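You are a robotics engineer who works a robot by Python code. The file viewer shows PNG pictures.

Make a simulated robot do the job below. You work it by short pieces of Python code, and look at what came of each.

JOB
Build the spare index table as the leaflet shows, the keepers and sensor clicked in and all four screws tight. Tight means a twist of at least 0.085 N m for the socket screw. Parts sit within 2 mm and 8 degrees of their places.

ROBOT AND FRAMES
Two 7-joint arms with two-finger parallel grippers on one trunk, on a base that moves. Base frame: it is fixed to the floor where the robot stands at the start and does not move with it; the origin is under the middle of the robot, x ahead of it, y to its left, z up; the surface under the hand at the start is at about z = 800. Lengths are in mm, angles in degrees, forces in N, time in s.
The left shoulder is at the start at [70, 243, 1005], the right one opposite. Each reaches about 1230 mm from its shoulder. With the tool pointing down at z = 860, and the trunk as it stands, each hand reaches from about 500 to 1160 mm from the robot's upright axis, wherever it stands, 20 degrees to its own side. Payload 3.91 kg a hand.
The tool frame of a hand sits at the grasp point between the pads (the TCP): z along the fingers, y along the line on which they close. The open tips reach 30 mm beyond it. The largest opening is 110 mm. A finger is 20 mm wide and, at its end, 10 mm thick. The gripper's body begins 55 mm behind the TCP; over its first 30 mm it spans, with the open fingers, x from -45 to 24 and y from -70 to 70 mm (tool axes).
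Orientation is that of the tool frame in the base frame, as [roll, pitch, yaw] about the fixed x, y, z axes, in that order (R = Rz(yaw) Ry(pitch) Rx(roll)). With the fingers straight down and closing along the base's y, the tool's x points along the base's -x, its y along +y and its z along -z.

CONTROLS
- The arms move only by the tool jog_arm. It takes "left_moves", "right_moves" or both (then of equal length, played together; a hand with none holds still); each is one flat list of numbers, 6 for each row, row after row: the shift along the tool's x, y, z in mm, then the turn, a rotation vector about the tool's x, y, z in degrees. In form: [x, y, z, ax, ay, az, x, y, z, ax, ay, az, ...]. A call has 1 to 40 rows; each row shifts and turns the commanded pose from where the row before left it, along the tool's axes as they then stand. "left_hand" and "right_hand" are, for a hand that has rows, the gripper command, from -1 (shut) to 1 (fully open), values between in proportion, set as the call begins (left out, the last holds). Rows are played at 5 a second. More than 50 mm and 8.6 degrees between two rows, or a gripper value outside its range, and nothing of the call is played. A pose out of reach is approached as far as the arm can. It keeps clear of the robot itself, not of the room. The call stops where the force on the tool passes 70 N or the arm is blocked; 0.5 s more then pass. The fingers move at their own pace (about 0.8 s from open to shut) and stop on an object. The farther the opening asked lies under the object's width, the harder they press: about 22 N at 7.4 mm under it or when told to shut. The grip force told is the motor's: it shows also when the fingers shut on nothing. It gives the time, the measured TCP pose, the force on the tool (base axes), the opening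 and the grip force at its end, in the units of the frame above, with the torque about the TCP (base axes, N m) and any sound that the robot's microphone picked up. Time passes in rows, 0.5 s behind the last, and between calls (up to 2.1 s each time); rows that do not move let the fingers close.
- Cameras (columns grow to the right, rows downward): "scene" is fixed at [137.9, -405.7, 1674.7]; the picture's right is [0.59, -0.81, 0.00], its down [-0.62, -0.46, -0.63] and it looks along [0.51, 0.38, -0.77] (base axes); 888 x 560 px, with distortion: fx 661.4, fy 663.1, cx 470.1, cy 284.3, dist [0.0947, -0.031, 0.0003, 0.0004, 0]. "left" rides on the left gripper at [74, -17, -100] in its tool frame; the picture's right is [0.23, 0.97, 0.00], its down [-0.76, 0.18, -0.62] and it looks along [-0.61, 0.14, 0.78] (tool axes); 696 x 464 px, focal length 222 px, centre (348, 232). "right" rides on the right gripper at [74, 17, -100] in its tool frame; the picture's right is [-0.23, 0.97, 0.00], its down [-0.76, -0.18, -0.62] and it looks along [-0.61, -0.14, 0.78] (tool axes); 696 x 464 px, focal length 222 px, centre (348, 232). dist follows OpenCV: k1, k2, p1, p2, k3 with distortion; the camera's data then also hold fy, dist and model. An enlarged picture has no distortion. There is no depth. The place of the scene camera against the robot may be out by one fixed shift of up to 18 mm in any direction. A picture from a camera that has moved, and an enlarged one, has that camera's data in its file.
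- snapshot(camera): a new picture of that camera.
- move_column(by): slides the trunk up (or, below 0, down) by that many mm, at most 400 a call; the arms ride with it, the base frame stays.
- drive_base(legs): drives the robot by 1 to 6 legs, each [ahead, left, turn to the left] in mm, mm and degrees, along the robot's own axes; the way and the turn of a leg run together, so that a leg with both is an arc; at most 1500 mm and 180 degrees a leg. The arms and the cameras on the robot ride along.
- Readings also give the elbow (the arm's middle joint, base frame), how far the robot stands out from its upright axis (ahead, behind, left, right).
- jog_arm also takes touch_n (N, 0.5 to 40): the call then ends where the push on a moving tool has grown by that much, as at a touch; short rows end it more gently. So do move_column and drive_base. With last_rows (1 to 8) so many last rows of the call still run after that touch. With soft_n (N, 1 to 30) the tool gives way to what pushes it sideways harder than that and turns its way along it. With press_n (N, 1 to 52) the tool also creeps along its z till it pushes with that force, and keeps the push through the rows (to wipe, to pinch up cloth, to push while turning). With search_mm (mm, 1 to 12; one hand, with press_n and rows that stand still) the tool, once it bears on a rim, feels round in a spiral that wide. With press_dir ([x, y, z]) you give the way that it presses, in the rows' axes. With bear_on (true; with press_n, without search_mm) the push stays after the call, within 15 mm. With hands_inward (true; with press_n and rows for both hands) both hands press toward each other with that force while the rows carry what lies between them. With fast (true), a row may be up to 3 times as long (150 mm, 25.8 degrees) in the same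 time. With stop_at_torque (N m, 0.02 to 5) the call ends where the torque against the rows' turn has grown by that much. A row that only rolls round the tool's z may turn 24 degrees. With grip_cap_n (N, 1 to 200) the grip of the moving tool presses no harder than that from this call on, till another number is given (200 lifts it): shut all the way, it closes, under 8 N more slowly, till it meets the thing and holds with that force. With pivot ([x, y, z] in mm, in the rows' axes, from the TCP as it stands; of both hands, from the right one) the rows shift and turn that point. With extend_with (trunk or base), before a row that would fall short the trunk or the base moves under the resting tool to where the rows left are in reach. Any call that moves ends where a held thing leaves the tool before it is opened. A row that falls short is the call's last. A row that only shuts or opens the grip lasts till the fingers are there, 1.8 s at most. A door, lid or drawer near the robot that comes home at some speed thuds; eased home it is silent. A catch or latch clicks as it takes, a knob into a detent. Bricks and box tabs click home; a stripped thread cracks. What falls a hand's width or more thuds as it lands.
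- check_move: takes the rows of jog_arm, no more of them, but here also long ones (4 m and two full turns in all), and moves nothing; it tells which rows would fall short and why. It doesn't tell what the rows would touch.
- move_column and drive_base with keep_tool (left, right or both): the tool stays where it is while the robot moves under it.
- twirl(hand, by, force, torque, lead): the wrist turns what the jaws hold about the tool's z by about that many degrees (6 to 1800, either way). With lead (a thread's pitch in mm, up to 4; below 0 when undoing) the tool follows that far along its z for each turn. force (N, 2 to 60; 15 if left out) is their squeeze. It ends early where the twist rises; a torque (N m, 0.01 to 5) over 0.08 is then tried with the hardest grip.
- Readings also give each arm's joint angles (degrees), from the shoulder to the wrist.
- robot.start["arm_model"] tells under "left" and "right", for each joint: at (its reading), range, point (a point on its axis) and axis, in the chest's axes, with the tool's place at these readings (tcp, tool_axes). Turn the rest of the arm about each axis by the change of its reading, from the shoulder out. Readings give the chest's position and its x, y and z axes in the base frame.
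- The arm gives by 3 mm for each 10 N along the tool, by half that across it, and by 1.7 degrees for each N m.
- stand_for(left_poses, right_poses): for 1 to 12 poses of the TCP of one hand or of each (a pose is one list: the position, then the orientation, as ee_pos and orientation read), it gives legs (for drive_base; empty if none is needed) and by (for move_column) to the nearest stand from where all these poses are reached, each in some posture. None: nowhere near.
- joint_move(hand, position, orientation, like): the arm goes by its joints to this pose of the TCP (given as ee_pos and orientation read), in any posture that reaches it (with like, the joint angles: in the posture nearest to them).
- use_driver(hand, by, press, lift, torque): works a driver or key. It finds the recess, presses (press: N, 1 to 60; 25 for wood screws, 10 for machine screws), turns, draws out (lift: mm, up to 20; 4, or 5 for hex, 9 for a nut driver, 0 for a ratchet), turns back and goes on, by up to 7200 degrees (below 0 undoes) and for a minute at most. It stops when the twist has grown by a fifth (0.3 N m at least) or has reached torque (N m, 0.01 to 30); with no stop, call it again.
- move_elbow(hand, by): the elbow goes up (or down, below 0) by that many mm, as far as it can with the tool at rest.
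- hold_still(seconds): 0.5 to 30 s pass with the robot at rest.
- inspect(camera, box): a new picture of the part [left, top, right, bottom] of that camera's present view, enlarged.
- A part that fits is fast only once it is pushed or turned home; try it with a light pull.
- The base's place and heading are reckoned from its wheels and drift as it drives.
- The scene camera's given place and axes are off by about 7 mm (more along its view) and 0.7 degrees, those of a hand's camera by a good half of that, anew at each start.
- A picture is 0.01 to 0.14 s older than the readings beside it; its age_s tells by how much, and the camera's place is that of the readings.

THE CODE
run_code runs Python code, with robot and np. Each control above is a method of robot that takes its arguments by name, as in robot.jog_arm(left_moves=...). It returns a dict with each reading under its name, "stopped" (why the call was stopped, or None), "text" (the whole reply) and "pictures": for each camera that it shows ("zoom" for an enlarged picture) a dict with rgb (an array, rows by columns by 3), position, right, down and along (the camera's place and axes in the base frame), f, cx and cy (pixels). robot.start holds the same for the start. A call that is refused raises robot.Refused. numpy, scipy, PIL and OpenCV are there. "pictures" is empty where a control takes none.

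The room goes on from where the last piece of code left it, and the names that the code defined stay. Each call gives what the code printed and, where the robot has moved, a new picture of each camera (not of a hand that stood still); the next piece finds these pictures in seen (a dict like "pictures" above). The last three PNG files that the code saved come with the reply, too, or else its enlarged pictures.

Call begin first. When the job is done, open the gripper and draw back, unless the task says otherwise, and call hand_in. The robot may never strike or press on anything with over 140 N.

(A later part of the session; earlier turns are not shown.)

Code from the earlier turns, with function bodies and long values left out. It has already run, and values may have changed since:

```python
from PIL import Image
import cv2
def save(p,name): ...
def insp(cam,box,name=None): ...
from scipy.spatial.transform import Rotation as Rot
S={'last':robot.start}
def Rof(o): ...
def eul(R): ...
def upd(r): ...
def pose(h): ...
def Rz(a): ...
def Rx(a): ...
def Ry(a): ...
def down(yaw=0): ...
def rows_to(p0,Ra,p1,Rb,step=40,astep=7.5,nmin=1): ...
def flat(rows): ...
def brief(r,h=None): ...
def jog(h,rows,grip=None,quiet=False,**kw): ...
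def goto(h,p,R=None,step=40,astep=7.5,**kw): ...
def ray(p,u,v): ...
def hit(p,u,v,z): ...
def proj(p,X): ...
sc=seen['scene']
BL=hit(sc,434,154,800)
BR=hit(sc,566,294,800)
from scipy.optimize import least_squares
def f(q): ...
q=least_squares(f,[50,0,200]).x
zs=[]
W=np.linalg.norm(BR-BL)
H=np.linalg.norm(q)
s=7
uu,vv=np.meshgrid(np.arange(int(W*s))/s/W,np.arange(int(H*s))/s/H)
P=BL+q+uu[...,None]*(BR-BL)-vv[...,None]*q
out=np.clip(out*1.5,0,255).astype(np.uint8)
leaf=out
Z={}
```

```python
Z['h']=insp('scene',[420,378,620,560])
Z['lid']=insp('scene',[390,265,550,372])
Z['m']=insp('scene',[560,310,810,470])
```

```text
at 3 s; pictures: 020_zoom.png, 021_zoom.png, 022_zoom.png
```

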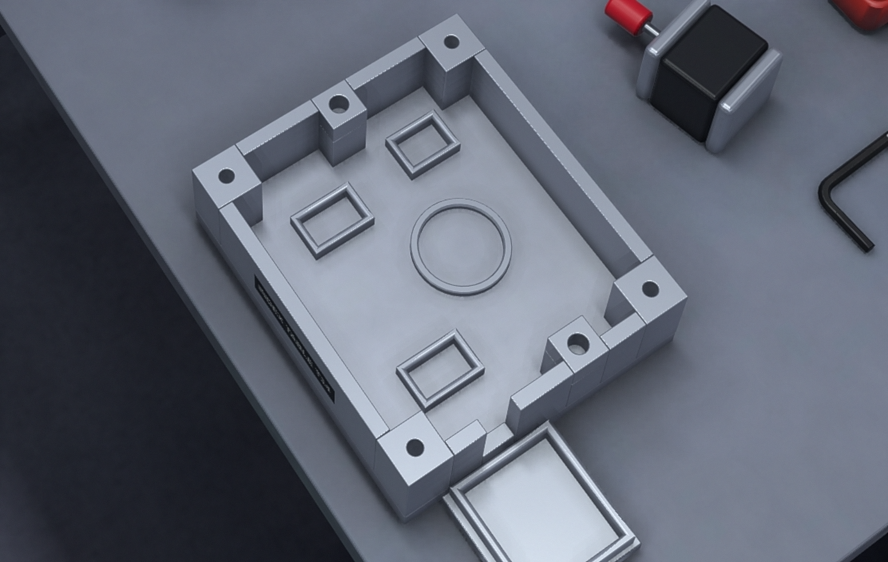

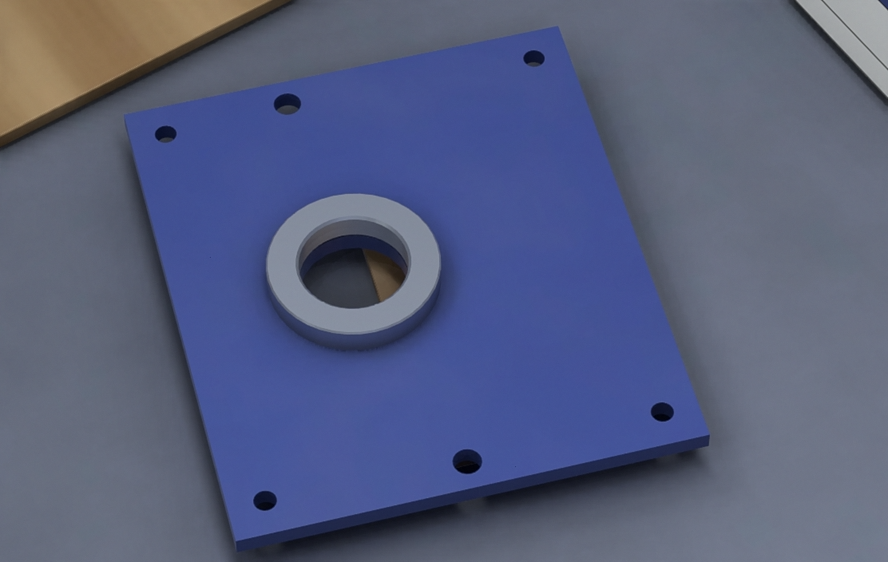

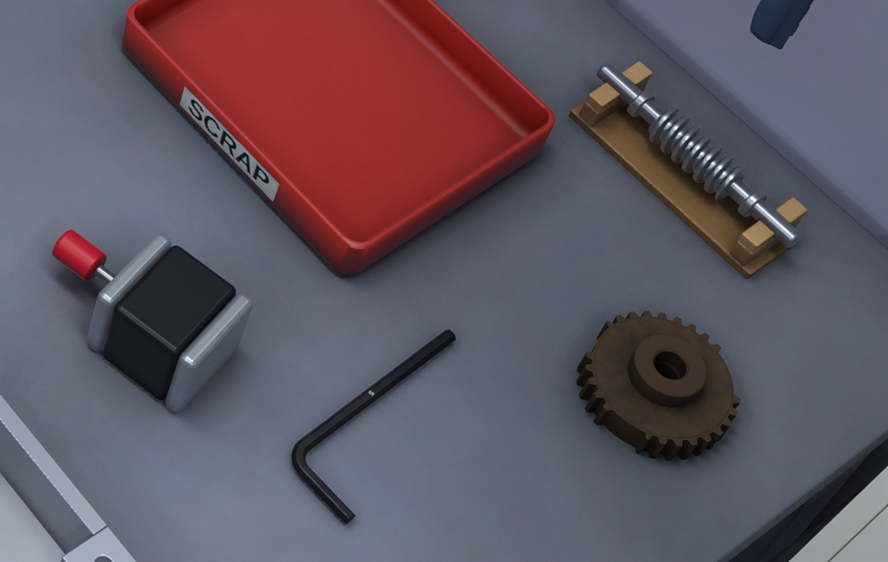

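```python
def H(k,u,v,z): return hit(Z[k],u,v,z)
print('housing top corners')
for z in (835,840,845):
    c=[H('h',*uv,z) for uv in [(193,171),(458,13),(688,297),(408,486)]]
    print(z,np.array(c)[:,:2].round(1).tolist(),[np.linalg.norm(c[i]-c[(i+1)%4]).round(1) for i in range(4)])
print('bottom corner',H('h',404,520,800),H('h',673,341,800))
for n,uv in dict(ring=(461,246),sens=(423,143),sad1=(332,219),sad2=(440,368),motor=(543,510)).items(): print(n,H('h',*uv,808))
print('lid',[H('lid',*uv,815).round(1) for uv in [(125,115),(558,27),(710,435),(236,541)]])
for n,(k,u,v,z) in dict(red=('b1',371,153,815),mat=('b1',572,88,810),gear=('b1',513,333,830),s1=('b1',156,200,822),s4=('b1',288,381,822),d1=('b1',338,441,830),shaft=('b3',353,289,860),blue=('b3',485,306,814),plat=('b2',343,311,820),sensor=('b2',423,110,830),k1=('b2',504,195,818),k2=('b2',561,284,818),sa1=('b2',421,460,828),sa2=('b2',537,410,828),motor=('m',177,297,842),keyend=('m',450,335,803),keybend=('m',297,455,803),keyshort=('m',350,518,803),w1=('m',603,71,820),w2=('m',792,239,820)).items(): print(n,H(k,u,v,z))
print('table',hit(sc,271,218,800),hit(sc,490,559,800),hit(sc,846,412,800),hit(sc,432,152,800))
```

```text
housing top corners
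835 [[455.4, -121.2], [591.4, -171.0], [533.1, -325.2], [397.9, -274.4]] [np.float64(144.8), np.float64(164.9), np.float64(144.4), np.float64(163.7)]
840 [[453.6, -122.9], [588.7, -172.4], [530.7, -325.7], [396.3, -275.2]] [np.float64(143.9), np.float64(163.9), np.float64(143.6), np.float64(162.7)]
845 [[451.7, -124.6], [586.0, -173.8], [528.4, -326.2], [394.8, -275.9]] [np.float64(143.0), np.float64(162.9), np.float64(142.7), np.float64(161.7)]
bottom corner [ 396.3  -275.34  800.  ] [ 528.12 -326.48  800.  ]
ring [ 507.16 -229.94  808.  ]
sens [ 539.   -188.28  808.  ]
sad1 [ 483.86 -176.46  808.  ]
sad2 [ 455.46 -253.17  808.  ]
motor [ 430.76 -319.96  808.  ]
lid [array([641.5,  89.7, 815. ]), array([753.,  -0., 815.]), array([ 649.7, -127.4,  815. ]), array([538.1, -37.4, 815. ])]
red [712.6  319.49 815.  ]
mat [775.7  292.53 810.  ]
gear [671.72 220.31 830.  ]
s1 [653.75 352.49 822.  ]
s4 [623.03 266.6  822.  ]
d1 [609.98 232.11 830.  ]
shaft [587.23 165.24 860.  ]
blue [630.3  162.45 814.  ]
plat [769.75 179.08 820.  ]
sensor [856.22 212.56 830.  ]
k1 [848.66 171.23 818.  ]
k2 [825.27 128.71 818.  ]
sa1 [726.21 110.45 828.  ]
sa2 [766.01  93.69 828.  ]
motor [ 640.44 -278.03  842.  ]
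keyend [ 715.57 -372.99  803.  ]
keybend [ 628.46 -346.51  803.  ]
keyshort [ 616.4  -375.95  803.  ]
w1 [ 867.64 -371.96  820.  ]
w2 [ 832.19 -470.65  820.  ]
table [625.83 407.98 800.  ] [ 370.27 -266.31  800.  ] [ 845.05 -558.38  800.  ] [950.03 286.38 800.  ]
at 3 s; pictures: none, as the robot has not moved
```

```python
AM=robot.start['arm_model']
def fk(h,q,full=False):
    m=AM[h];R=np.eye(3);t=np.zeros(3);pts=[];axs=[]
    for i in range(7):
        a=np.array(m['axis'][i]);a=a/np.linalg.norm(a);p=np.array(m['point'][i])
        pts.append(R@p+t);axs.append(R@a)
        Ri=Rot.from_rotvec(a*np.radians(q[i]-m['at'][i])).as_matrix()
        t=R@(p-Ri@p)+t;R=R@Ri
    P=R@np.array(m['tcp'])+t;Rt=R@np.array(m['tool_axes']).T
    return (P,Rt,np.array(pts),np.array(axs)) if full else (P,Rt)
def chest(): 
    r=S['last'];return np.array(r['chest position']),np.array(r['chest axes']).T
c,Rc=chest()
for h in ['left','right']:
    P,Rt=fk(h,S['last'][h+'_joint angles']);print(c+Rc@P,S['last'][h+'_ee_pos'],eul(Rc@Rt))
def ik(h,p,R,q0,cp=None,w=0.02):
    c,Rc=chest()
    if cp is not None:c=np.array(cp)
    rng=np.array(AM[h]['range']);mid=rng.mean(1);half=(rng[:,1]-rng[:,0])/2
    def f(q):
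        P,Rt=fk(h,q)
        return np.r_[c+Rc@P-p,300*Rot.from_matrix(R.T@Rc@Rt).as_rotvec(),w*20*((q-mid)/half)**3]
    s=least_squares(f,np.clip(q0,rng[:,0]+.1,rng[:,1]-.1),bounds=(rng[:,0],rng[:,1]),max_nfev=60)
    return s.x,np.linalg.norm(s.fun[:6])
q0=np.array(S['last']['right_joint angles'])
for cp in [(7,0,1003),(7,0,1250),(-100,0,1250),(7,0,1400)]:
    print(cp)
    for p in [(405,-270,870),(492,-224,850),(492,-224,1000),(654,352,850),(856,212,850),(850,-420,850)]:
        q,e=ik('right',np.array(p),down(-20),q0,cp);print('  ',p,q.round(0),round(e,1))
```

```text
[ 536.97  335.38 1030.67] [545.7, 336.6, 1024.7] [-179.99    0.42 -179.99]
[ 637.2  -481.51 1155.37] [647.1, -479.9, 1148.8] [179.77   0.49 180.  ]
(7, 0, 1003)
   (405, -270, 870) [ 149.   58. -147.  144.  -70.   69.  -94.] 43.8
   (492, -224, 850) [102.  62. -98. 140. -84.  87. -82.] 0.0
   (492, -224, 1000) [120.  60. -97. 136. -66.  93. -85.] 0.0
   (654, 352, 850) [101.  -7. -99.  82. -77.  82. -73.] 0.0
   (856, 212, 850) [  99.    1. -100.   67.  -78.   84.  -96.] 0.0
   (850, -420, 850) [  99.   54. -100.   88.  -85.   88. -127.] 0.0
(7, 0, 1250)
   (405, -270, 870) [  96.   65. -129.  144. -116.   69.  -77.] 5.4
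   (492, -224, 850) [  69.   60.  -96.  134. -115.   80.  -83.] 0.0
   (492, -224, 1000) [ 89.  62. -98. 140. -97.  85. -82.] 0.0
   (654, 352, 850) [  79.   -8. -101.   77.  -99.   79.  -73.] 0.0
   (856, 212, 850) [  81.   -0. -100.   61.  -93.   77.  -97.] 0.0
   (850, -420, 850) [  77.   52.  -94.   83.  -96.   76. -128.] 0.0
(-100, 0, 1250)
   (405, -270, 870) [  69.   65.  -93.  133. -111.   81.  -90.] 0.0
   (492, -224, 850) [  74.   55.  -97.  122. -109.   78.  -91.] 0.0
   (492, -224, 1000) [ 91.  57. -99. 127. -94.  83. -90.] 0.0
   (654, 352, 850) [  80.  -11. -102.   60.  -93.   77.  -87.] 0.0
   (856, 212, 850) [  78.  -12.  -94.   29.  -95.   79. -118.] 0.0
   (850, -420, 850) [  78.   41.  -94.   62.  -93.   76. -138.] 0.0
(7, 0, 1400)
   (405, -270, 870) [  54.   65. -101.  134. -133.   72.  -83.] 0.0
   (492, -224, 850) [  60.   55. -103.  124. -126.   71.  -83.] 0.0
   (492, -224, 1000) [  69.   60.  -96.  134. -115.   80.  -83.] 0.0
   (654, 352, 850) [  65.  -10. -100.   67. -110.   76.  -79.] 0.0
   (856, 212, 850) [  70.   -5. -100.   49. -100.   71. -103.] 0.0
   (850, -420, 850) [  67.   47.  -93.   73. -100.   67. -131.] 0.0
at 3 s; pictures: none, as the robot has not moved
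```

```python
r=upd(robot.move_column(by=220));brief(r)
r=upd(robot.drive_base(legs=[[-110,50,0]]));print(r['text'])
```

```text
left pos [546.1, 337.5, 1244.4] ori [-179.9, -0.2, -180.0] F [0.3, 0.8, -0.8] T [0.05, 0.01, 0.05] gap 110.0 gf 0.0
right pos [648.6, -479.6, 1368.7] ori [179.9, -0.1, 180.0] F [-0.3, -0.2, -0.3] T [-0.03, -0.01, -0.06] gap 110.0 gf 0.1
 t 6.1 stopped: None
time_s: 8.0
left_ee_pos: [437.3, 387.8, 1243.9]
left_orientation: [-179.9, -0.2, -179.9]
left_contact_force: [0.6, -0.8, 0.4]
left_ft_torque: [0.01, -0.01, -0.04]
left_finger_gap: 110.0
left_grasp_force: 0.1
left_joint angles: [83.0, 66.5, -53.4, 128.2, 107.3, -115.0, 64.7]
left_elbow: [199.9, 776.2, 1216.2]
right_ee_pos: [539.3, -429.2, 1369.0]
right_orientation: [179.9, -0.1, -179.9]
right_contact_force: [0.2, 0.3, 0.5]
right_ft_torque: [0.03, 0.03, 0.0]
right_finger_gap: 110.0
right_grasp_force: 0.0
right_joint angles: [122.1, 68.8, -91.4, 103.4, -71.0, 114.3, -141.3]
right_elbow: [157.9, -681.9, 1345.9]
trunk travel left (down, up): [-668.0, 272.0]
robot x, y, heading: [-108.1, 53.8, 0.1]
stands out: [715.0, 270.0, 819.0, 817.0]
chest position: [-102.2, 51.0, 1222.5]
chest axes: [[1.0, 0.0017, -0.0069], [-0.0017, 1.0, 0.0002], [0.0069, -0.0002, 1.0]]
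at 8 s; pictures: scene, right, left
```

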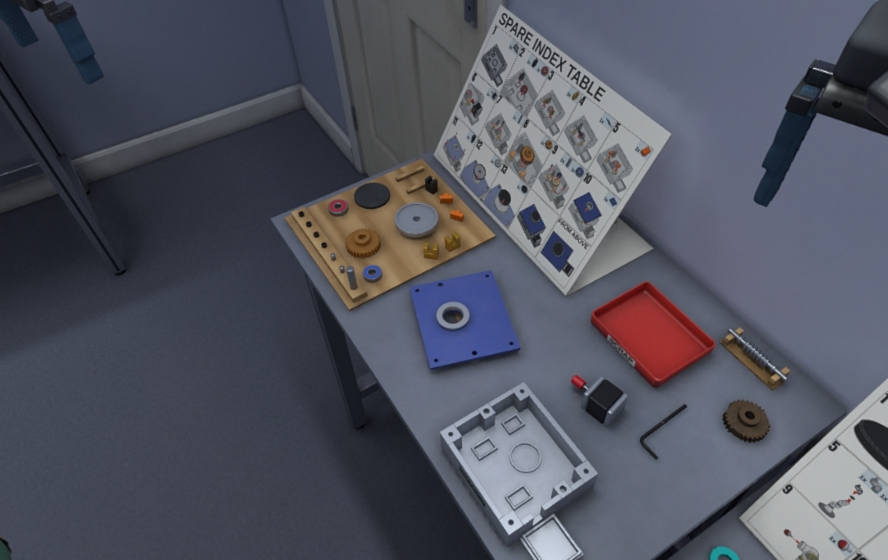

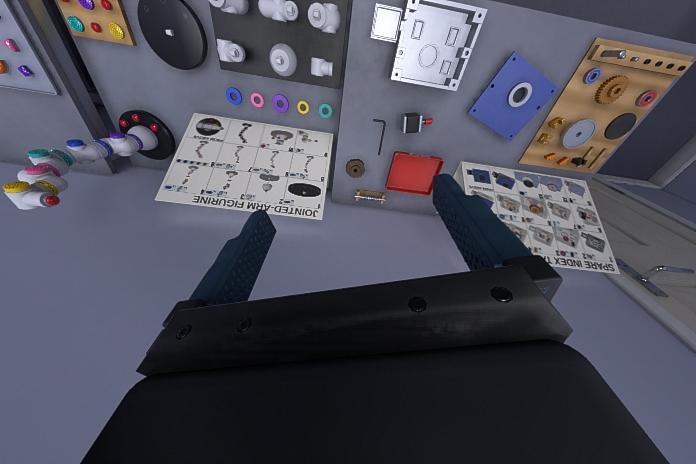

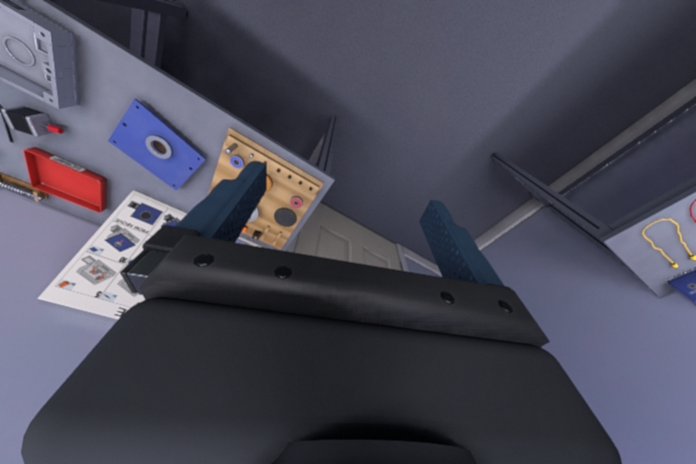

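```python
r=goto('right',[520,-235,1100],down(-20))
r=goto('right',[520,-235,930],down(-20))
print(r['text'])
pr=r['pictures']['right'];print({k:v for k,v in pr.items() if k!='rgb'})
p,R=pose('right');print(R.T@(pr['position']-p),R.T@np.array([pr['right'],pr['down'],pr['along']]).T*1000)
```

```text
right pos [518.6, -233.1, 1099.3] ori [179.8, 0.2, 160.3] F [-0.3, -0.1, -0.5] T [0.0, 0.02, 0.0] gap 110.0 gf 0.1
 t 10.3 stopped: None
right pos [519.4, -238.5, 930.8] ori [-179.9, -0.2, 159.6] F [0.2, -0.3, 0.6] T [-0.02, -0.02, 0.03] gap 110.0 gf 0.0
 t 11.8 stopped: None
time_s: 11.8
left_ee_pos: [435.7, 387.8, 1244.0]
left_orientation: [-179.9, -0.1, -179.9]
left_contact_force: [0.0, -0.9, -0.2]
left_ft_torque: [-0.01, 0.0, 0.03]
left_finger_gap: 110.0
left_grasp_force: 0.1
left_joint angles: [83.1, 66.6, -53.3, 128.4, 107.5, -115.0, 64.8]
left_elbow: [202.1, 779.9, 1219.7]
right_ee_pos: [519.4, -238.5, 930.8]
right_orientation: [-179.9, -0.2, 159.6]
right_contact_force: [0.2, -0.3, 0.6]
right_ft_torque: [-0.02, -0.02, 0.03]
right_finger_gap: 110.0
right_grasp_force: 0.0
right_joint angles: [95.1, 61.4, -107.9, 123.1, -95.6, 77.3, -97.5]
right_elbow: [250.5, -648.3, 1239.7]
right joints allow a turn about the tool's z of: [270.0, -70.0]
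trunk travel left (down, up): [-672.0, 268.0]
robot x, y, heading: [-107.8, 53.7, 0.1]
stands out: [690.0, 270.0, 820.0, 788.0]
chest position: [-99.7, 50.5, 1223.5]
chest axes: [[1.0, 0.0015, -0.0082], [-0.0015, 1.0, -0.0001], [0.0082, 0.0001, 1.0]]
Traceback (most recent call last):
  File "code11", line 5, in <module>
    pr=r['pictures']['right'];print({k:v for k,v in pr.items() if k!='rgb'})
       ~~~~~~~~~~~~~^^^^^^^^^
KeyError: 'right'
at 12 s; pictures: scene, right
```

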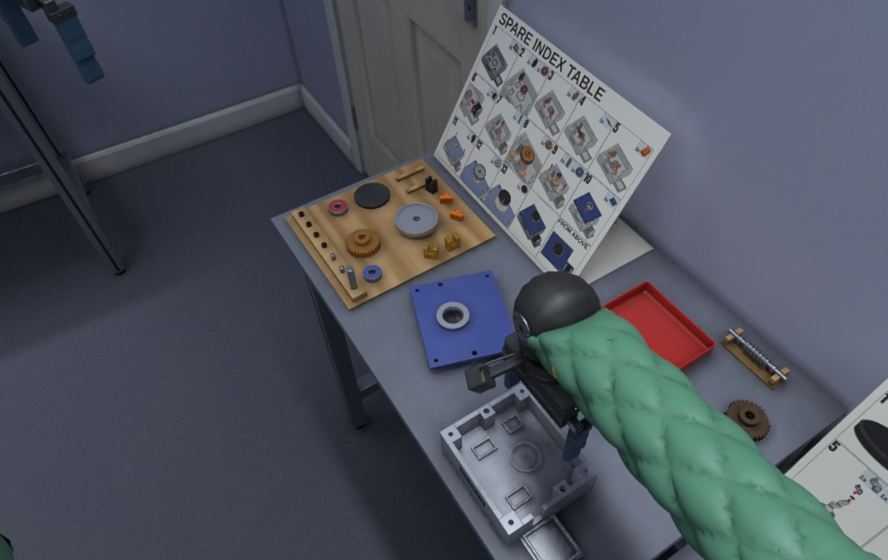

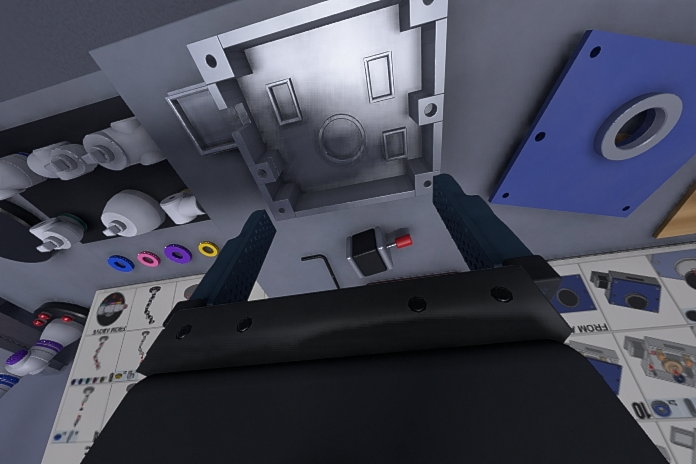

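```python
print(r['pictures'].keys())
for i in range(3):
    r=upd(robot.hold_still(seconds=0.5));brief(r,'right')
for i in range(2):
    r=jog('right',[[0]*6])
for i in range(3):
    r=goto('right',[520,-235,930],down(-20))
r=robot.snapshot(camera='right');print(r.keys());pr=r['pictures']['right'];print({k:v for k,v in pr.items() if k!='rgb'})
p,R=pose('right');print(R.T@(pr['position']-p),R.T@np.array([pr['right'],pr['down'],pr['along']]).T*1000)
```

```text
dict_keys([])
right pos [519.5, -238.2, 931.3] ori [-179.9, -0.2, 159.6] F [0.1, -0.8, -0.6] T [0.02, 0.0, -0.02] gap 110.0 gf 0.0
 t 12.3 stopped: None
right pos [520.3, -236.6, 929.7] ori [-179.9, -0.2, 159.6] F [0.3, 1.0, 0.5] T [0.02, -0.01, -0.01] gap 110.0 gf 0.0
 t 12.8 stopped: None
right pos [520.3, -236.6, 929.7] ori [-179.9, -0.2, 159.6] F [0.5, -0.8, -0.1] T [0.02, 0.0, -0.03] gap 110.0 gf 0.1
 t 13.3 stopped: None
right pos [521.1, -236.3, 930.3] ori [-179.9, -0.2, 159.6] F [-0.6, -0.5, 0.3] T [0.0, 0.02, 0.0] gap 110.0 gf 0.0
 t 14.2 stopped: None
right pos [521.0, -236.3, 930.3] ori [-179.9, -0.2, 159.6] F [-0.3, 0.2, 0.6] T [0.01, -0.03, 0.03] gap 110.0 gf 0.1
 t 14.5 stopped: None
right pos [520.2, -234.7, 929.5] ori [-179.9, -0.1, 160.1] F [-0.2, 0.4, 0.0] T [0.02, -0.03, 0.01] gap 110.0 gf 0.0
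 t 15.1 stopped: None
right pos [519.7, -235.8, 930.5] ori [-179.9, -0.1, 160.1] F [-0.2, 0.0, -0.3] T [-0.02, -0.01, -0.01] gap 110.0 gf 0.1
 t 15.5 stopped: None
right pos [520.3, -235.1, 930.7] ori [179.7, 0.1, 160.0] F [-0.2, -0.2, 0.0] T [-0.01, -0.03, 0.01] gap 110.0 gf 0.1
 t 15.9 stopped: None
dict_keys(['stopped', 'text', 'taken', 'pictures'])
{'position': array([ 457.6, -195.5, 1031. ]), 'right': array([0.55, 0.84, 0.  ]), 'down': array([ 0.65, -0.43,  0.62]), 'along': array([ 0.52, -0.34, -0.78]), 'f': 222.4, 'cx': 348.0, 'cy': 232.0, 'age_s': 0.039}
[  72.29   16.29 -100.34] [[-226.28 -762.05 -606.76]
 [ 974.14 -175.88 -142.24]
 [   1.6  -623.2   782.03]]
at 16 s; pictures: scene
```

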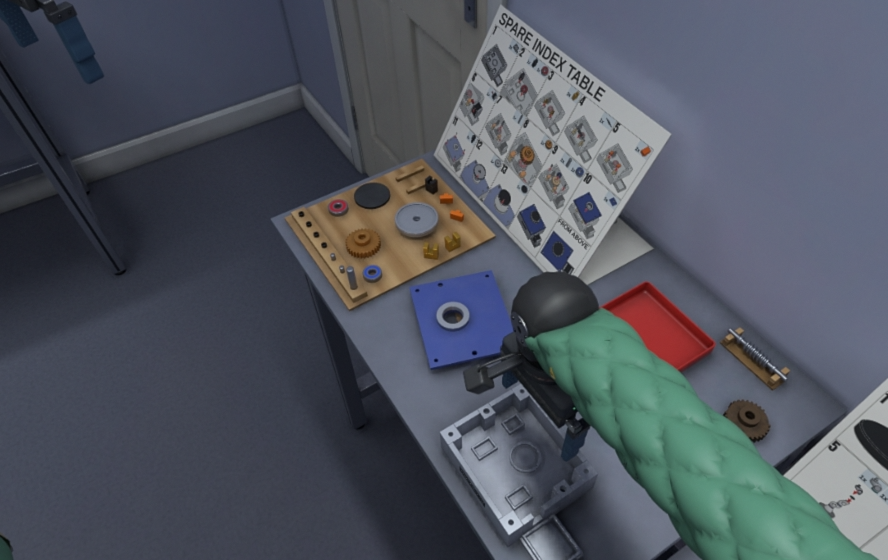

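```python
import time,pickle
from PIL import ImageDraw
def mosaic(cam,box,k=4):
    W0,H0=(888,560) if cam=='scene' else (696,464)
    tw,th=W0/k,H0/k
    l,t,r_,b=box
    l=max(0,l);t=max(0,t);r_=min(W0,r_);b=min(H0,b)
    nx=max(1,int(np.ceil((r_-l-4)/(tw-4))));ny=max(1,int(np.ceil((b-t-4)/(th-4))))
    xs=np.linspace(l,r_-tw,nx) if nx>1 else [np.clip((l+r_-tw)/2,0,W0-tw)]
    ys=np.linspace(t,b-th,ny) if ny>1 else [np.clip((t+b-th)/2,0,H0-th)]
    zs=[insp(cam,[round(x),round(y),round(x)+int(tw),round(y)+int(th)]) for y in ys for x in xs]
    if len(zs)==1: 
        z=dict(zs[0]);z['cam']=cam;return z
    f=zs[0]['f']
    x0=min(-z['cx']*f/z['f'] for z in zs);y0=min(-z['cy']*f/z['f'] for z in zs)
    x1=max((z['rgb'].shape[1]-z['cx'])*f/z['f'] for z in zs);y1=max((z['rgb'].shape[0]-z['cy'])*f/z['f'] for z in zs)
    Wm,Hm=int(x1-x0),int(y1-y0)
    acc=np.zeros((Hm,Wm,3),np.float32);ws=np.zeros((Hm,Wm),np.float32)
    for z in zs:
        s=f/z['f'];M=np.array([[s,0,-z['cx']*s-x0],[0,s,-z['cy']*s-y0]])
        h_,w_=z['rgb'].shape[:2]
        wt=np.minimum.outer(np.minimum(np.arange(h_),np.arange(h_)[::-1]),np.minimum(np.arange(w_),np.arange(w_)[::-1])).astype(np.float32)+.01
        wt=cv2.warpAffine(wt,M,(Wm,Hm));acc+=cv2.warpAffine(z['rgb'].astype(np.float32),M,(Wm,Hm),flags=cv2.INTER_CUBIC,borderMode=cv2.BORDER_REPLICATE)*wt[...,None];ws+=wt
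    out=dict(zs[0]);out['rgb']=np.clip(acc/np.maximum(ws,1e-6)[...,None],0,255).astype(np.uint8);out['cx']=-x0;out['cy']=-y0;out['cam']=cam
    out['poses']=[z['position'] for z in zs]
    return out
t0=time.time()
m=mosaic('right',[150,0,460,230],4);print(time.time()-t0,m['rgb'].shape,np.array(m['poses']))
z=insp('right',[290,100,406,177]);print({k:repr(v) for k,v in z.items() if k!='rgb'},z['rgb'].shape,list(z['right']))
save(m,'a.png')
```

```text
7.128401279449463 (920, 1240, 3) [[ 457.6 -195.5 1031. ]
 [ 457.6 -195.5 1031. ]
 [ 457.6 -195.5 1031. ]
 [ 457.6 -195.5 1031. ]
 [ 457.6 -195.5 1031. ]
 [ 457.6 -195.5 1031. ]]
{'position': 'array([ 457.6, -195.5, 1031. ])', 'right': 'array([0.55, 0.84, 0.  ])', 'down': 'array([ 0.65, -0.43,  0.62])', 'along': 'array([ 0.52, -0.34, -0.78])', 'f': '1334.1', 'cx': '348.0', 'cy': '793.0', 'age_s': '0.039'} (464, 696, 3) [np.float64(0.5458), np.float64(0.838), np.float64(0.0039)]
at 16 s; pictures: a.png
```

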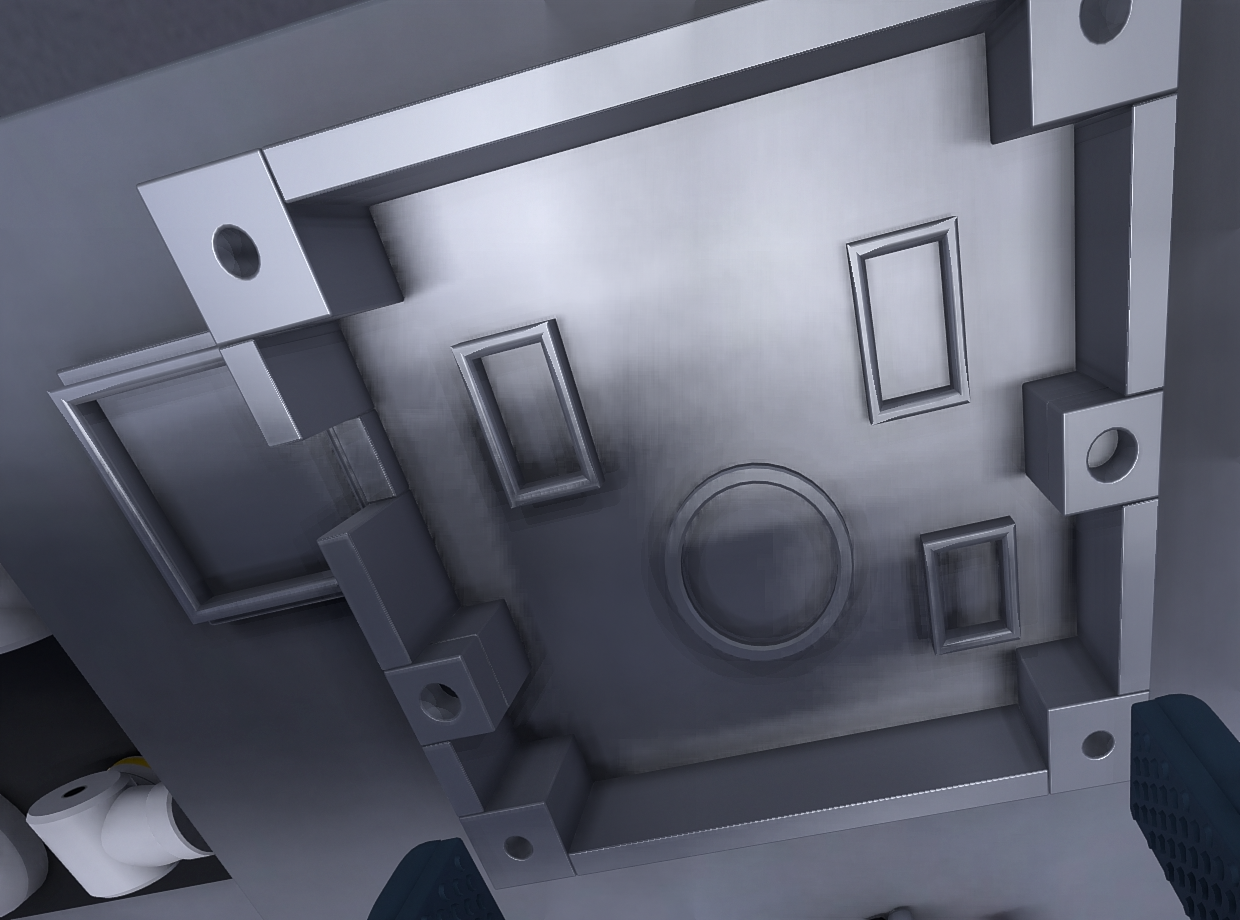

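```python
CMD={'right':(np.array([520.,-235,930]),down(-20)),'left':pose('left')}
LOG=[]
def jog(h,rows,grip=None,quiet=False,**kw):
    a={h+'_moves':flat(rows)}
    if grip is not None: a[h+'_hand']=float(grip)
    r=upd(robot.jog_arm(**a,**kw))
    p,R=CMD[h]
    for w in rows:
        p=p+R@np.array(w[:3]);R=R@Rot.from_rotvec(np.radians(w[3:])).as_matrix()
    if r.get('stopped') or any(k in kw for k in('press_n','soft_n','search_mm','pivot')): p,R=pose(h)
    CMD[h]=(p,R)
    if not quiet: brief(r,h)
    return r
def goto(h,p,R=None,step=40,astep=7.5,settle=0,**kw):
    p0,Ra=CMD[h]
    if R is None: R=Ra
    rows=rows_to(p0,Ra,p,R,step,astep)+[[0]*6]*settle
    while len(rows)>40:
        r=jog(h,rows[:30],**dict(kw,quiet=True));rows=rows[30:]
        if r['stopped']: brief(r,h);return r
    return jog(h,rows,**kw)
def resid(h):
    p,R=pose(h);pc,Rc=CMD[h]
    return p-pc,np.degrees(Rot.from_matrix(R@Rc.T).as_rotvec())
CAMT={'right':np.array([74,17,-100.]),'left':np.array([74,-17,-100.])}
def nomcam(h,p,R):
    s=1 if h=='right' else -1
    al=np.array([-0.6068,-0.1394*s,0.7826]);al/=np.linalg.norm(al);ri=np.array([-0.2239*s,0.9746,0]);ri-=al*(al@ri);ri/=np.linalg.norm(ri)
    return dict(position=p+R@CAMT[h],right=R@ri,down=R@np.cross(al,ri),along=R@al,f=222.35,cx=348,cy=232)
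def look(h,pts,k=3,margin=12,name=None):
    p,R=pose(h);uv=proj(nomcam(h,p,R),np.array(pts,float))
    m=mosaic(h,[uv[:,0].min()-margin,uv[:,1].min()-margin,uv[:,0].max()+margin,uv[:,1].max()+margin],k)
    m['ee']=(p,R);m['cmd']=CMD[h];m['q']=S['last'][h+'_joint angles'];m['gap']=S['last'][h+'_finger_gap']
    if name: save(m,name)
    return m
HC=np.array([[453.6,-122.9,840],[588.7,-172.4,840],[530.7,-325.7,840],[396.3,-275.2,840]]);Hc=HC.mean(0)
V=[]
def calview(yaw,d,z,tx=0,ty=0,h='right'):
    R=down(yaw)@Ry(ty)@Rx(tx)
    p=Hc+np.array([0,0,z-840])
    zt=R[:,2];p=Hc-zt*(z-840)-R[:,0]*d
    r=goto(h,p,R,settle=6,quiet=True)
    e=resid(h);print(yaw,r['stopped'],e[0],e[1],r[h+'_joint angles'])
    m=look(h,HC,3);V.append(m);return m
calview(-20,10,940);calview(25,10,940);calview(-65,10,940);calview(-110,10,940);calview(-155,10,940);calview(-200,10,940);m=calview(-245,10,940)
save(m,'a.png')
```

```text
-20 None [-1.42  0.27  0.8 ] [ 0.25 -0.2   0.  ] [95.4, 61.9, -107.2, 125.9, -95.8, 77.9, -95.8]
25 None [-1.09  1.82  0.2 ] [ 0.18  0.08 -0.1 ] [96.7, 60.9, -108.7, 126.1, -95.4, 77.3, -139.5]
-65 None [-0.75 -0.29  0.6 ] [ 0.04 -0.09 -0.  ] [97.7, 62.6, -109.0, 126.7, -95.1, 77.9, -50.6]
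-110 None [-0.3   1.45 -0.4 ] [-0.07 -0.19  0.1 ] [97.6, 63.2, -108.5, 127.8, -95.1, 78.5, -5.4]
-155 None [-0.26  0.58 -0.9 ] [ 0.03 -0.54 -0.  ] [97.3, 63.1, -108.3, 128.6, -95.5, 78.2, 40.6]
-200 None [-0.53 -0.27 -1.1 ] [-0.07 -0.19 -0.1 ] [95.6, 62.4, -106.2, 128.6, -95.7, 79.4, 86.5]
-245 None [-0.9   0.39 -0.9 ] [-0.05 -0.36  0.3 ] [95.9, 61.6, -106.1, 128.2, -95.2, 79.5, 131.7]
at 34 s; pictures: scene, right, a.png
```

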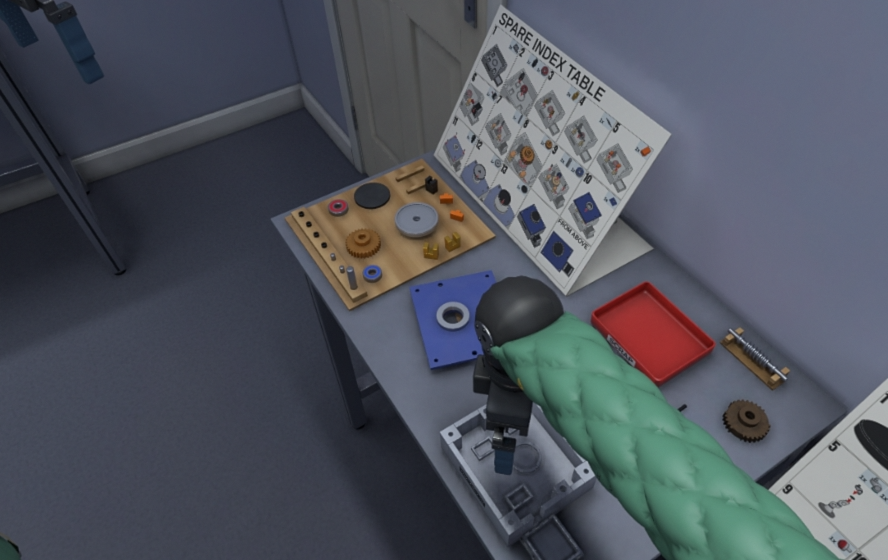

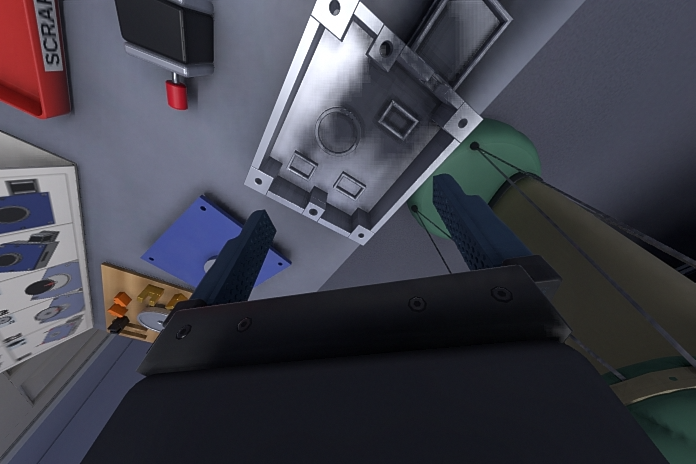

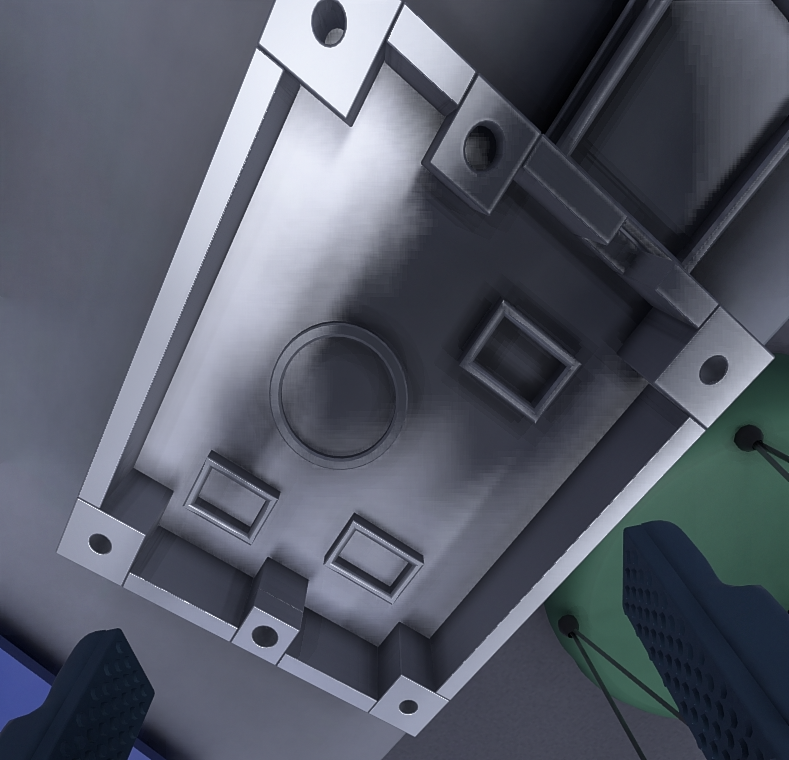

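```python
calview(-200,0,950,ty=25);calview(-200,0,950,tx=22);calview(-110,0,950,ty=25);calview(-110,0,950,ty=-15);calview(-110,0,950,tx=-22);calview(-20,0,960,ty=25);calview(-20,10,950,tx=22);calview(-20,10,950,tx=-22);calview(-20,0,1000);calview(-20,20,910)
def ortho(p,c,yaw,size,s=6,grid=10,gain=1.0,plane=None):
    # image up = frame +x, image left = frame +y ; returns PIL
    sx,sy=size if hasattr(size,'__len__') else (size,size)
    Rr=Rz(yaw) if plane is None else plane
    nu,nv=int(sy*s),int(sx*s)
    uu,vv=np.meshgrid((np.arange(nu)-nu/2)/s,(np.arange(nv)-nv/2)/s)
    P=np.array(c,float)+(-vv)[...,None]*Rr[:,0]+(-uu)[...,None]*Rr[:,1]
    m=proj(p,P).astype(np.float32)
    im=cv2.remap(p['rgb'],m[...,0],m[...,1],cv2.INTER_CUBIC)
    if gain!=1: im=(255*(im/255.)**(1/gain)).astype(np.uint8)
    I=Image.fromarray(im);d=ImageDraw.Draw(I,'RGBA')
    if grid:
        for g in np.arange(-int(sy/2/grid),int(sy/2/grid)+1)*grid:
            u=nu/2-g*s;d.line([u,0,u,nv],fill=(0,255,0,130 if g==0 else 45));d.text((u+2,2),'%g'%g,fill=(255,255,0,255))
        for g in np.arange(-int(sx/2/grid),int(sx/2/grid)+1)*grid:
            v=nv/2-g*s;d.line([0,v,nu,v],fill=(0,255,0,130 if g==0 else 45));d.text((2,v+1),'%g'%g,fill=(255,255,0,255))
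    return I
def tile(ims,n,name):
    w=max(i.size[0] for i in ims);h=max(i.size[1] for i in ims)
    T=Image.new('RGB',(w*n,h*((len(ims)+n-1)//n)))
    for k,i in enumerate(ims):T.paste(i,((k%n)*w,(k//n)*h))
    T.save(name)
tile([ortho(v,Hc,-20.3,(170,190),2,grid=20) for v in V[:16]],4,'a.png')
```

```text
-200 None [-1.04  0.45 -0.39] [-0.05 -0.41  0.04] [98.2, 61.5, -114.4, 141.5, -126.7, 82.0, 105.5]
-200 None [-2.03  0.57 -0.19] [ 0.09 -0.35  0.  ] [95.4, 75.4, -109.3, 129.4, -91.9, 56.7, 72.4]
-110 None [-1.83  0.33 -0.19] [ 0.28 -0.1  -0.4 ] [92.0, 76.9, -107.1, 129.1, -91.0, 53.7, -20.1]
-110 None [-0.86  0.9   0.55] [ 0.34 -0.54 -0.3 ] [98.6, 51.9, -111.6, 123.8, -94.1, 89.2, 1.9]
-110 None [-0.7   0.86  0.51] [ 0.06 -0.13 -0.2 ] [96.4, 61.7, -113.3, 139.5, -124.2, 80.4, 13.6]
-20 None [-0.28 -0.1   1.14] [ 0.14 -0.16  0.02] [96.1, 57.6, -109.1, 110.2, -68.4, 83.8, -112.0]
-20 None [0.38 1.45 0.41] [-0.08 -0.5  -0.1 ] [101.7, 46.2, -116.6, 120.4, -91.9, 92.0, -87.0]
-20 None [ 0.57 -1.81 -0.39] [-0.14 -0.38 -0.2 ] [94.1, 74.7, -108.9, 127.9, -92.1, 56.1, -108.5]
-20 None [-0.13 -0.95 -1.2 ] [ 0.12 -0.26 -0.1 ] [102.7, 62.2, -109.1, 128.0, -90.7, 79.9, -94.8]
-20 None [ 1.68 -0.31  0.1 ] [ 0.12 -0.26 -0.1 ] [95.0, 60.5, -111.1, 123.6, -98.0, 74.3, -95.9]
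at 61 s; pictures: scene, right, a.png
```

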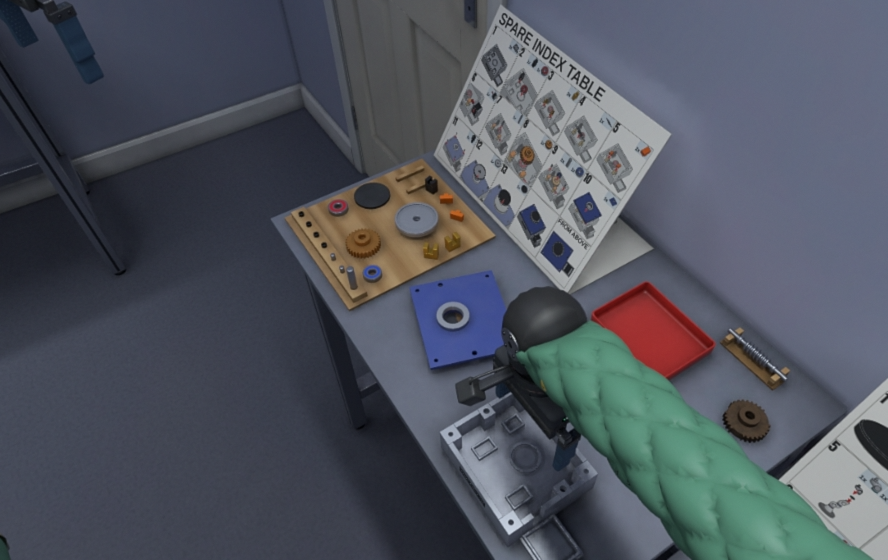

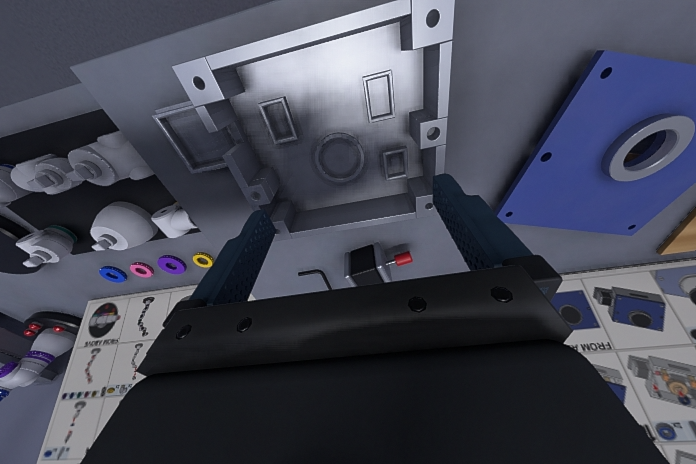

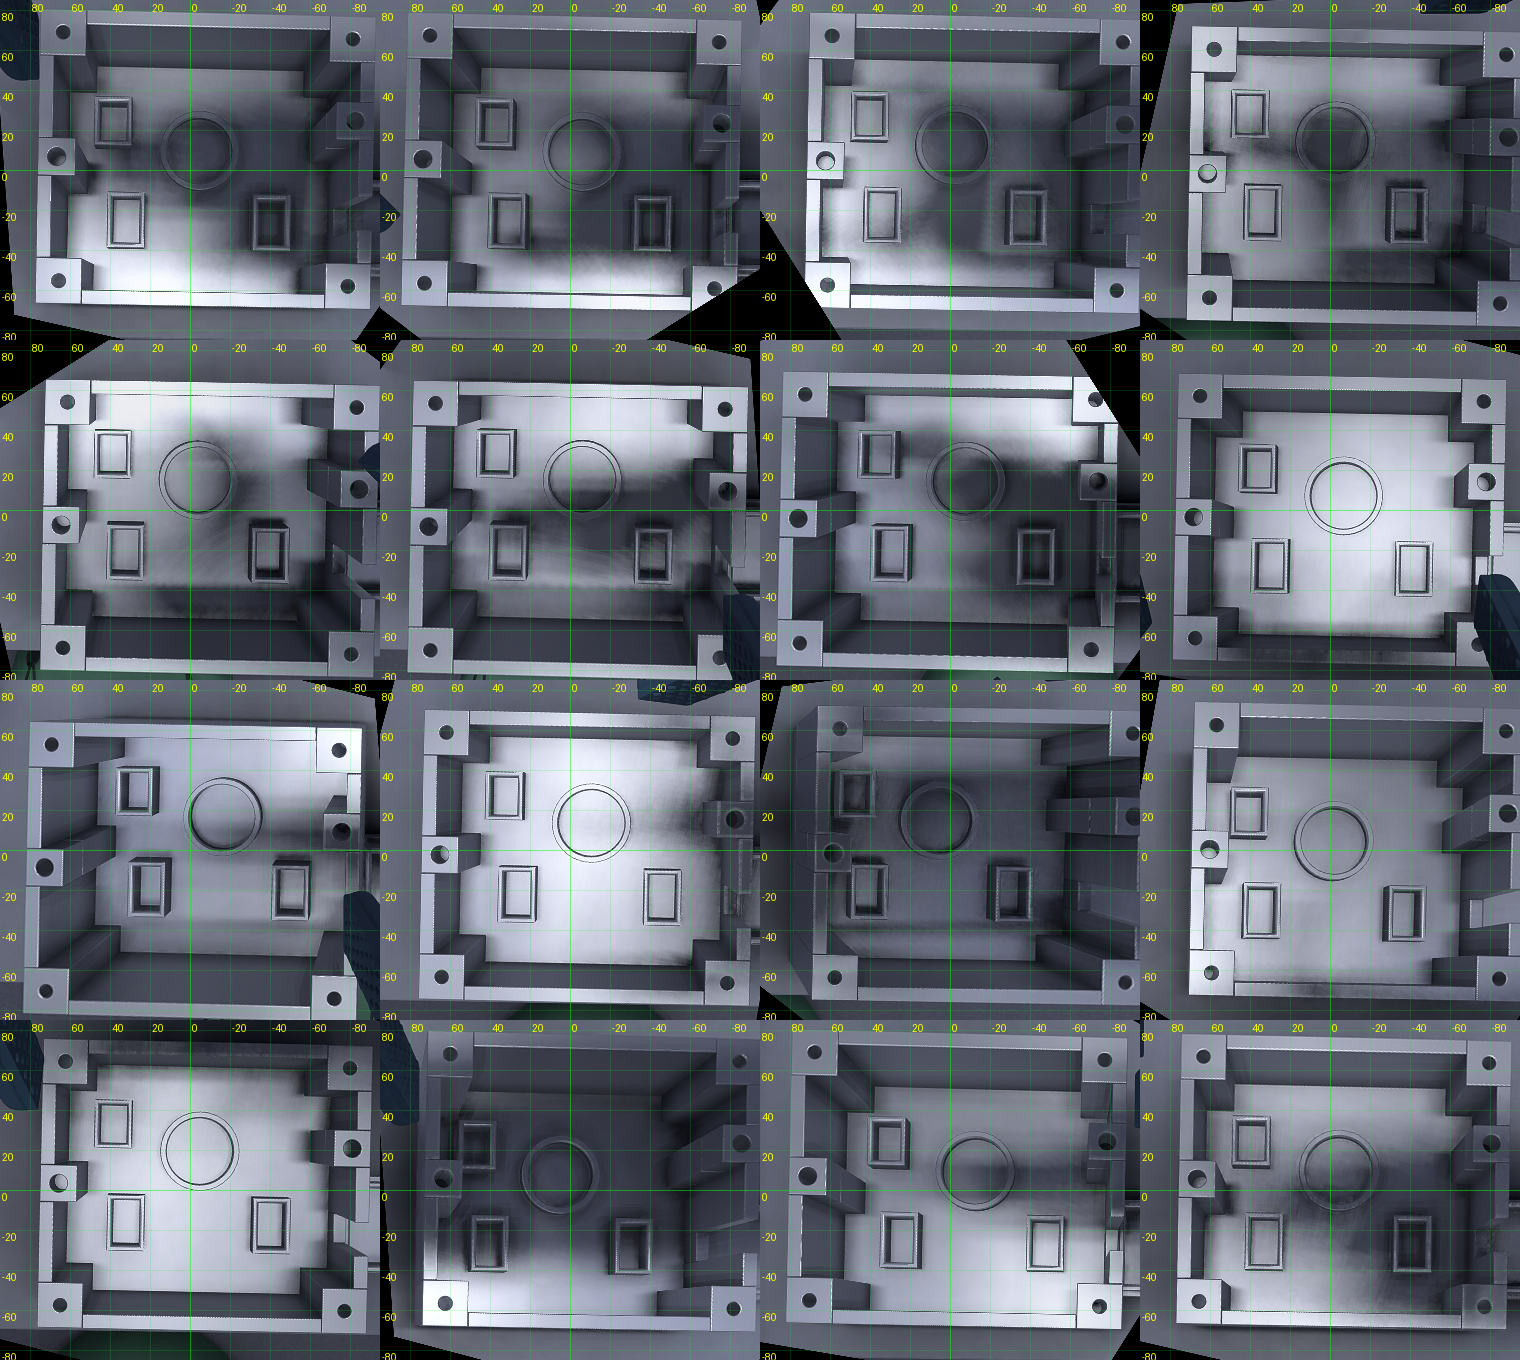

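```python
from scipy import ndimage as ndi
from scipy.optimize import minimize
def gray(p):
    if 'g' not in p: p['g']=np.log(p['rgb'].astype(np.float32).mean(2)+12)
    return p['g']
def samp(p,P,img=None):
    m=proj(p,P);g=gray(p) if img is None else img
    return ndi.map_coordinates(g,[m[...,1],m[...,0]],order=1,mode='constant',cval=np.nan)
def circ_score(p,c,r,ext,s=0.2,dr=0.25,n=48):
    g=np.arange(-ext,ext+1e-6,s);X,Y=np.meshgrid(g,g,indexing='ij')
    C=np.stack([X+c[0],Y+c[1],0*X+c[2]],-1);sc=0
    for a in np.arange(n)*2*np.pi/n:
        e=np.array([np.cos(a),np.sin(a),0])
        d=np.nan_to_num(samp(p,C+e*(r+dr))-samp(p,C+e*(r-dr)))
        sc=sc+np.sqrt(np.abs(d))
    return g,sc/n
def fitcirc(p,c,r,w=0.8,n=72,sign=0,arc=None,fixr=False,it=3,img=None):
    c=np.array(c,float)
    A=np.arange(n)*2*np.pi/n if arc is None else np.radians(np.linspace(arc[0],arc[1],n))
    E=np.stack([np.cos(A),np.sin(A),0*A],-1)
    for k in range(it):
        t=np.linspace(-w,w,41)
        v=samp(p,c+E[:,None]*(r+t)[None,:,None],img)
        d=ndi.gaussian_filter1d(v,max(1.,0.12/(t[1]-t[0])),axis=1,order=1,mode='nearest');d=np.abs(d) if sign==0 else d*sign
        ok=np.isfinite(d).all(1);d=np.nan_to_num(d)
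        j=d.argmax(1);ok&=(j>0)&(j<40)
        if ok.sum()<8: return c,r,9,0
        wt=np.sqrt(np.maximum(d.max(1),0))[ok];wt/=wt.mean()
        Pt=(c+E*(r+t[j])[:,None])[ok]
        f=lambda x:(np.linalg.norm(Pt[:,:2]-x[:2],axis=1)-(r if fixr else x[2]))
        s=least_squares(lambda x:f(x)*wt,np.r_[c[:2],r],loss='cauchy',f_scale=0.08);c[:2]=s.x[:2]
        if not fixr:r=s.x[2]
        w=max(w*0.7,0.4)
    e=np.abs(f(s.x))
    return c,r,np.median(e),(e<0.15).sum()/n
Ra=Rz(-21.6)
HL=np.array([[62,72.5,0],[62,-72.5,0],[-62,72.5,0],[-62,-72.5,0],[0,74.5,0],[21,-74.5,0.]]);HRad=[3.65]*4+[4.6]*2
OBS=[]
for iv,v in enumerate(V):
    c0=Hc+Rz(-20.3)@np.array([1,-5,0]);tot=0
    for hl,rr in zip(HL,HRad):
        g,s_=circ_score(v,c0+Ra@hl,rr,14,0.4,0.4,24);tot=tot+ndi.maximum_filter(s_,5)
    i,j=np.unravel_index(ndi.gaussian_filter(tot,1).argmax(),tot.shape);c0=c0+[g[i],g[j],0];o=[]
    for k,(hl,rr) in enumerate(zip(HL,HRad)):
        g,s_=circ_score(v,c0+Ra@hl,rr,3,0.2,0.3,32);i,j=np.unravel_index(s_.argmax(),s_.shape)
        c,r_,e,fr=fitcirc(v,c0+Ra@hl+[g[i],g[j],0],rr)
        o.append('%.2f/%.2f'%(r_,fr))
        if fr>0.55 and abs(r_-rr)<0.4: OBS.append((iv,k,proj(v,c)))
    print(iv,c0,o)
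print(len(OBS))
```

```text
0 [ 494.73 -233.09  840.  ] ['3.57/1.00', '3.51/0.93', '3.75/1.00', '3.67/1.00', '4.76/0.97', '4.42/0.71']
1 [ 495.93 -226.29  840.  ] ['3.49/0.99', '3.55/0.99', '3.65/1.00', '3.75/0.83', '4.64/0.97', '4.49/0.88']
2 [ 491.53 -236.69  840.  ] ['3.70/1.00', '3.48/0.97', '3.76/1.00', '3.58/0.93', '4.85/1.00', '4.48/0.76']
3 [ 484.73 -235.89  840.  ] ['3.80/1.00', '3.56/0.96', '3.71/1.00', '3.58/0.92', '4.85/1.00', '4.67/0.94']
4 [ 480.73 -229.89  840.  ] ['3.75/1.00', '3.61/1.00', '3.59/1.00', '3.54/0.96', '4.74/1.00', '4.66/0.88']
5 [ 481.93 -223.89  840.  ] ['3.66/1.00', '3.75/1.00', '3.54/0.99', '3.65/0.76', '4.64/0.97', '4.78/0.88']
6 [ 487.53 -220.69  840.  ] ['3.56/1.00', '3.80/0.79', '3.57/0.90', '3.78/1.00', '4.63/0.99', '4.75/0.69']
7 [ 485.53 -227.89  840.  ] ['3.52/1.00', '3.59/1.00', '3.56/1.00', '3.61/0.83', '4.60/1.00', '4.68/1.00']
8 [ 482.33 -221.49  840.  ] ['3.48/0.89', '3.74/1.00', '3.41/0.86', '3.59/1.00', '4.48/0.83', '4.54/0.78']
9 [ 485.93 -230.69  840.  ] ['3.61/1.00', '3.63/1.00', '3.56/1.00', '3.60/1.00', '4.68/1.00', '4.47/0.90']
10 [ 484.33 -238.69  840.  ] ['3.76/1.00', '3.45/0.83', '3.68/1.00', '3.39/0.85', '4.62/0.86', '4.57/0.96']
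11 [ 486.73 -236.69  840.  ] ['3.59/0.99', '3.47/0.92', '3.74/1.00', '3.55/0.89', '4.79/1.00', '4.47/0.99']
12 [ 491.93 -231.09  840.  ] ['3.66/1.00', '3.58/0.96', '3.60/1.00', '3.52/1.00', '4.71/1.00', '4.60/1.00']
13 [ 492.33 -235.89  840.  ] ['3.63/0.96', '3.37/0.79', '3.76/1.00', '3.48/0.93', '4.55/0.81', '4.40/0.86']
14 [ 496.33 -229.09  840.  ] ['3.46/0.99', '3.56/0.96', '3.63/1.00', '3.75/1.00', '4.59/1.00', '4.44/0.88']
15 [ 493.53 -232.29  840.  ] ['3.48/0.96', '3.41/0.96', '3.68/1.00', '3.62/0.96', '4.67/0.97', '4.42/0.78']
16 [ 495.13 -233.09  840.  ] ['3.61/0.93', '3.55/0.62', '3.78/1.00', '3.66/0.99', '4.81/1.00', '4.44/0.82']
102
at 61 s; pictures: none, as the robot has not moved
```

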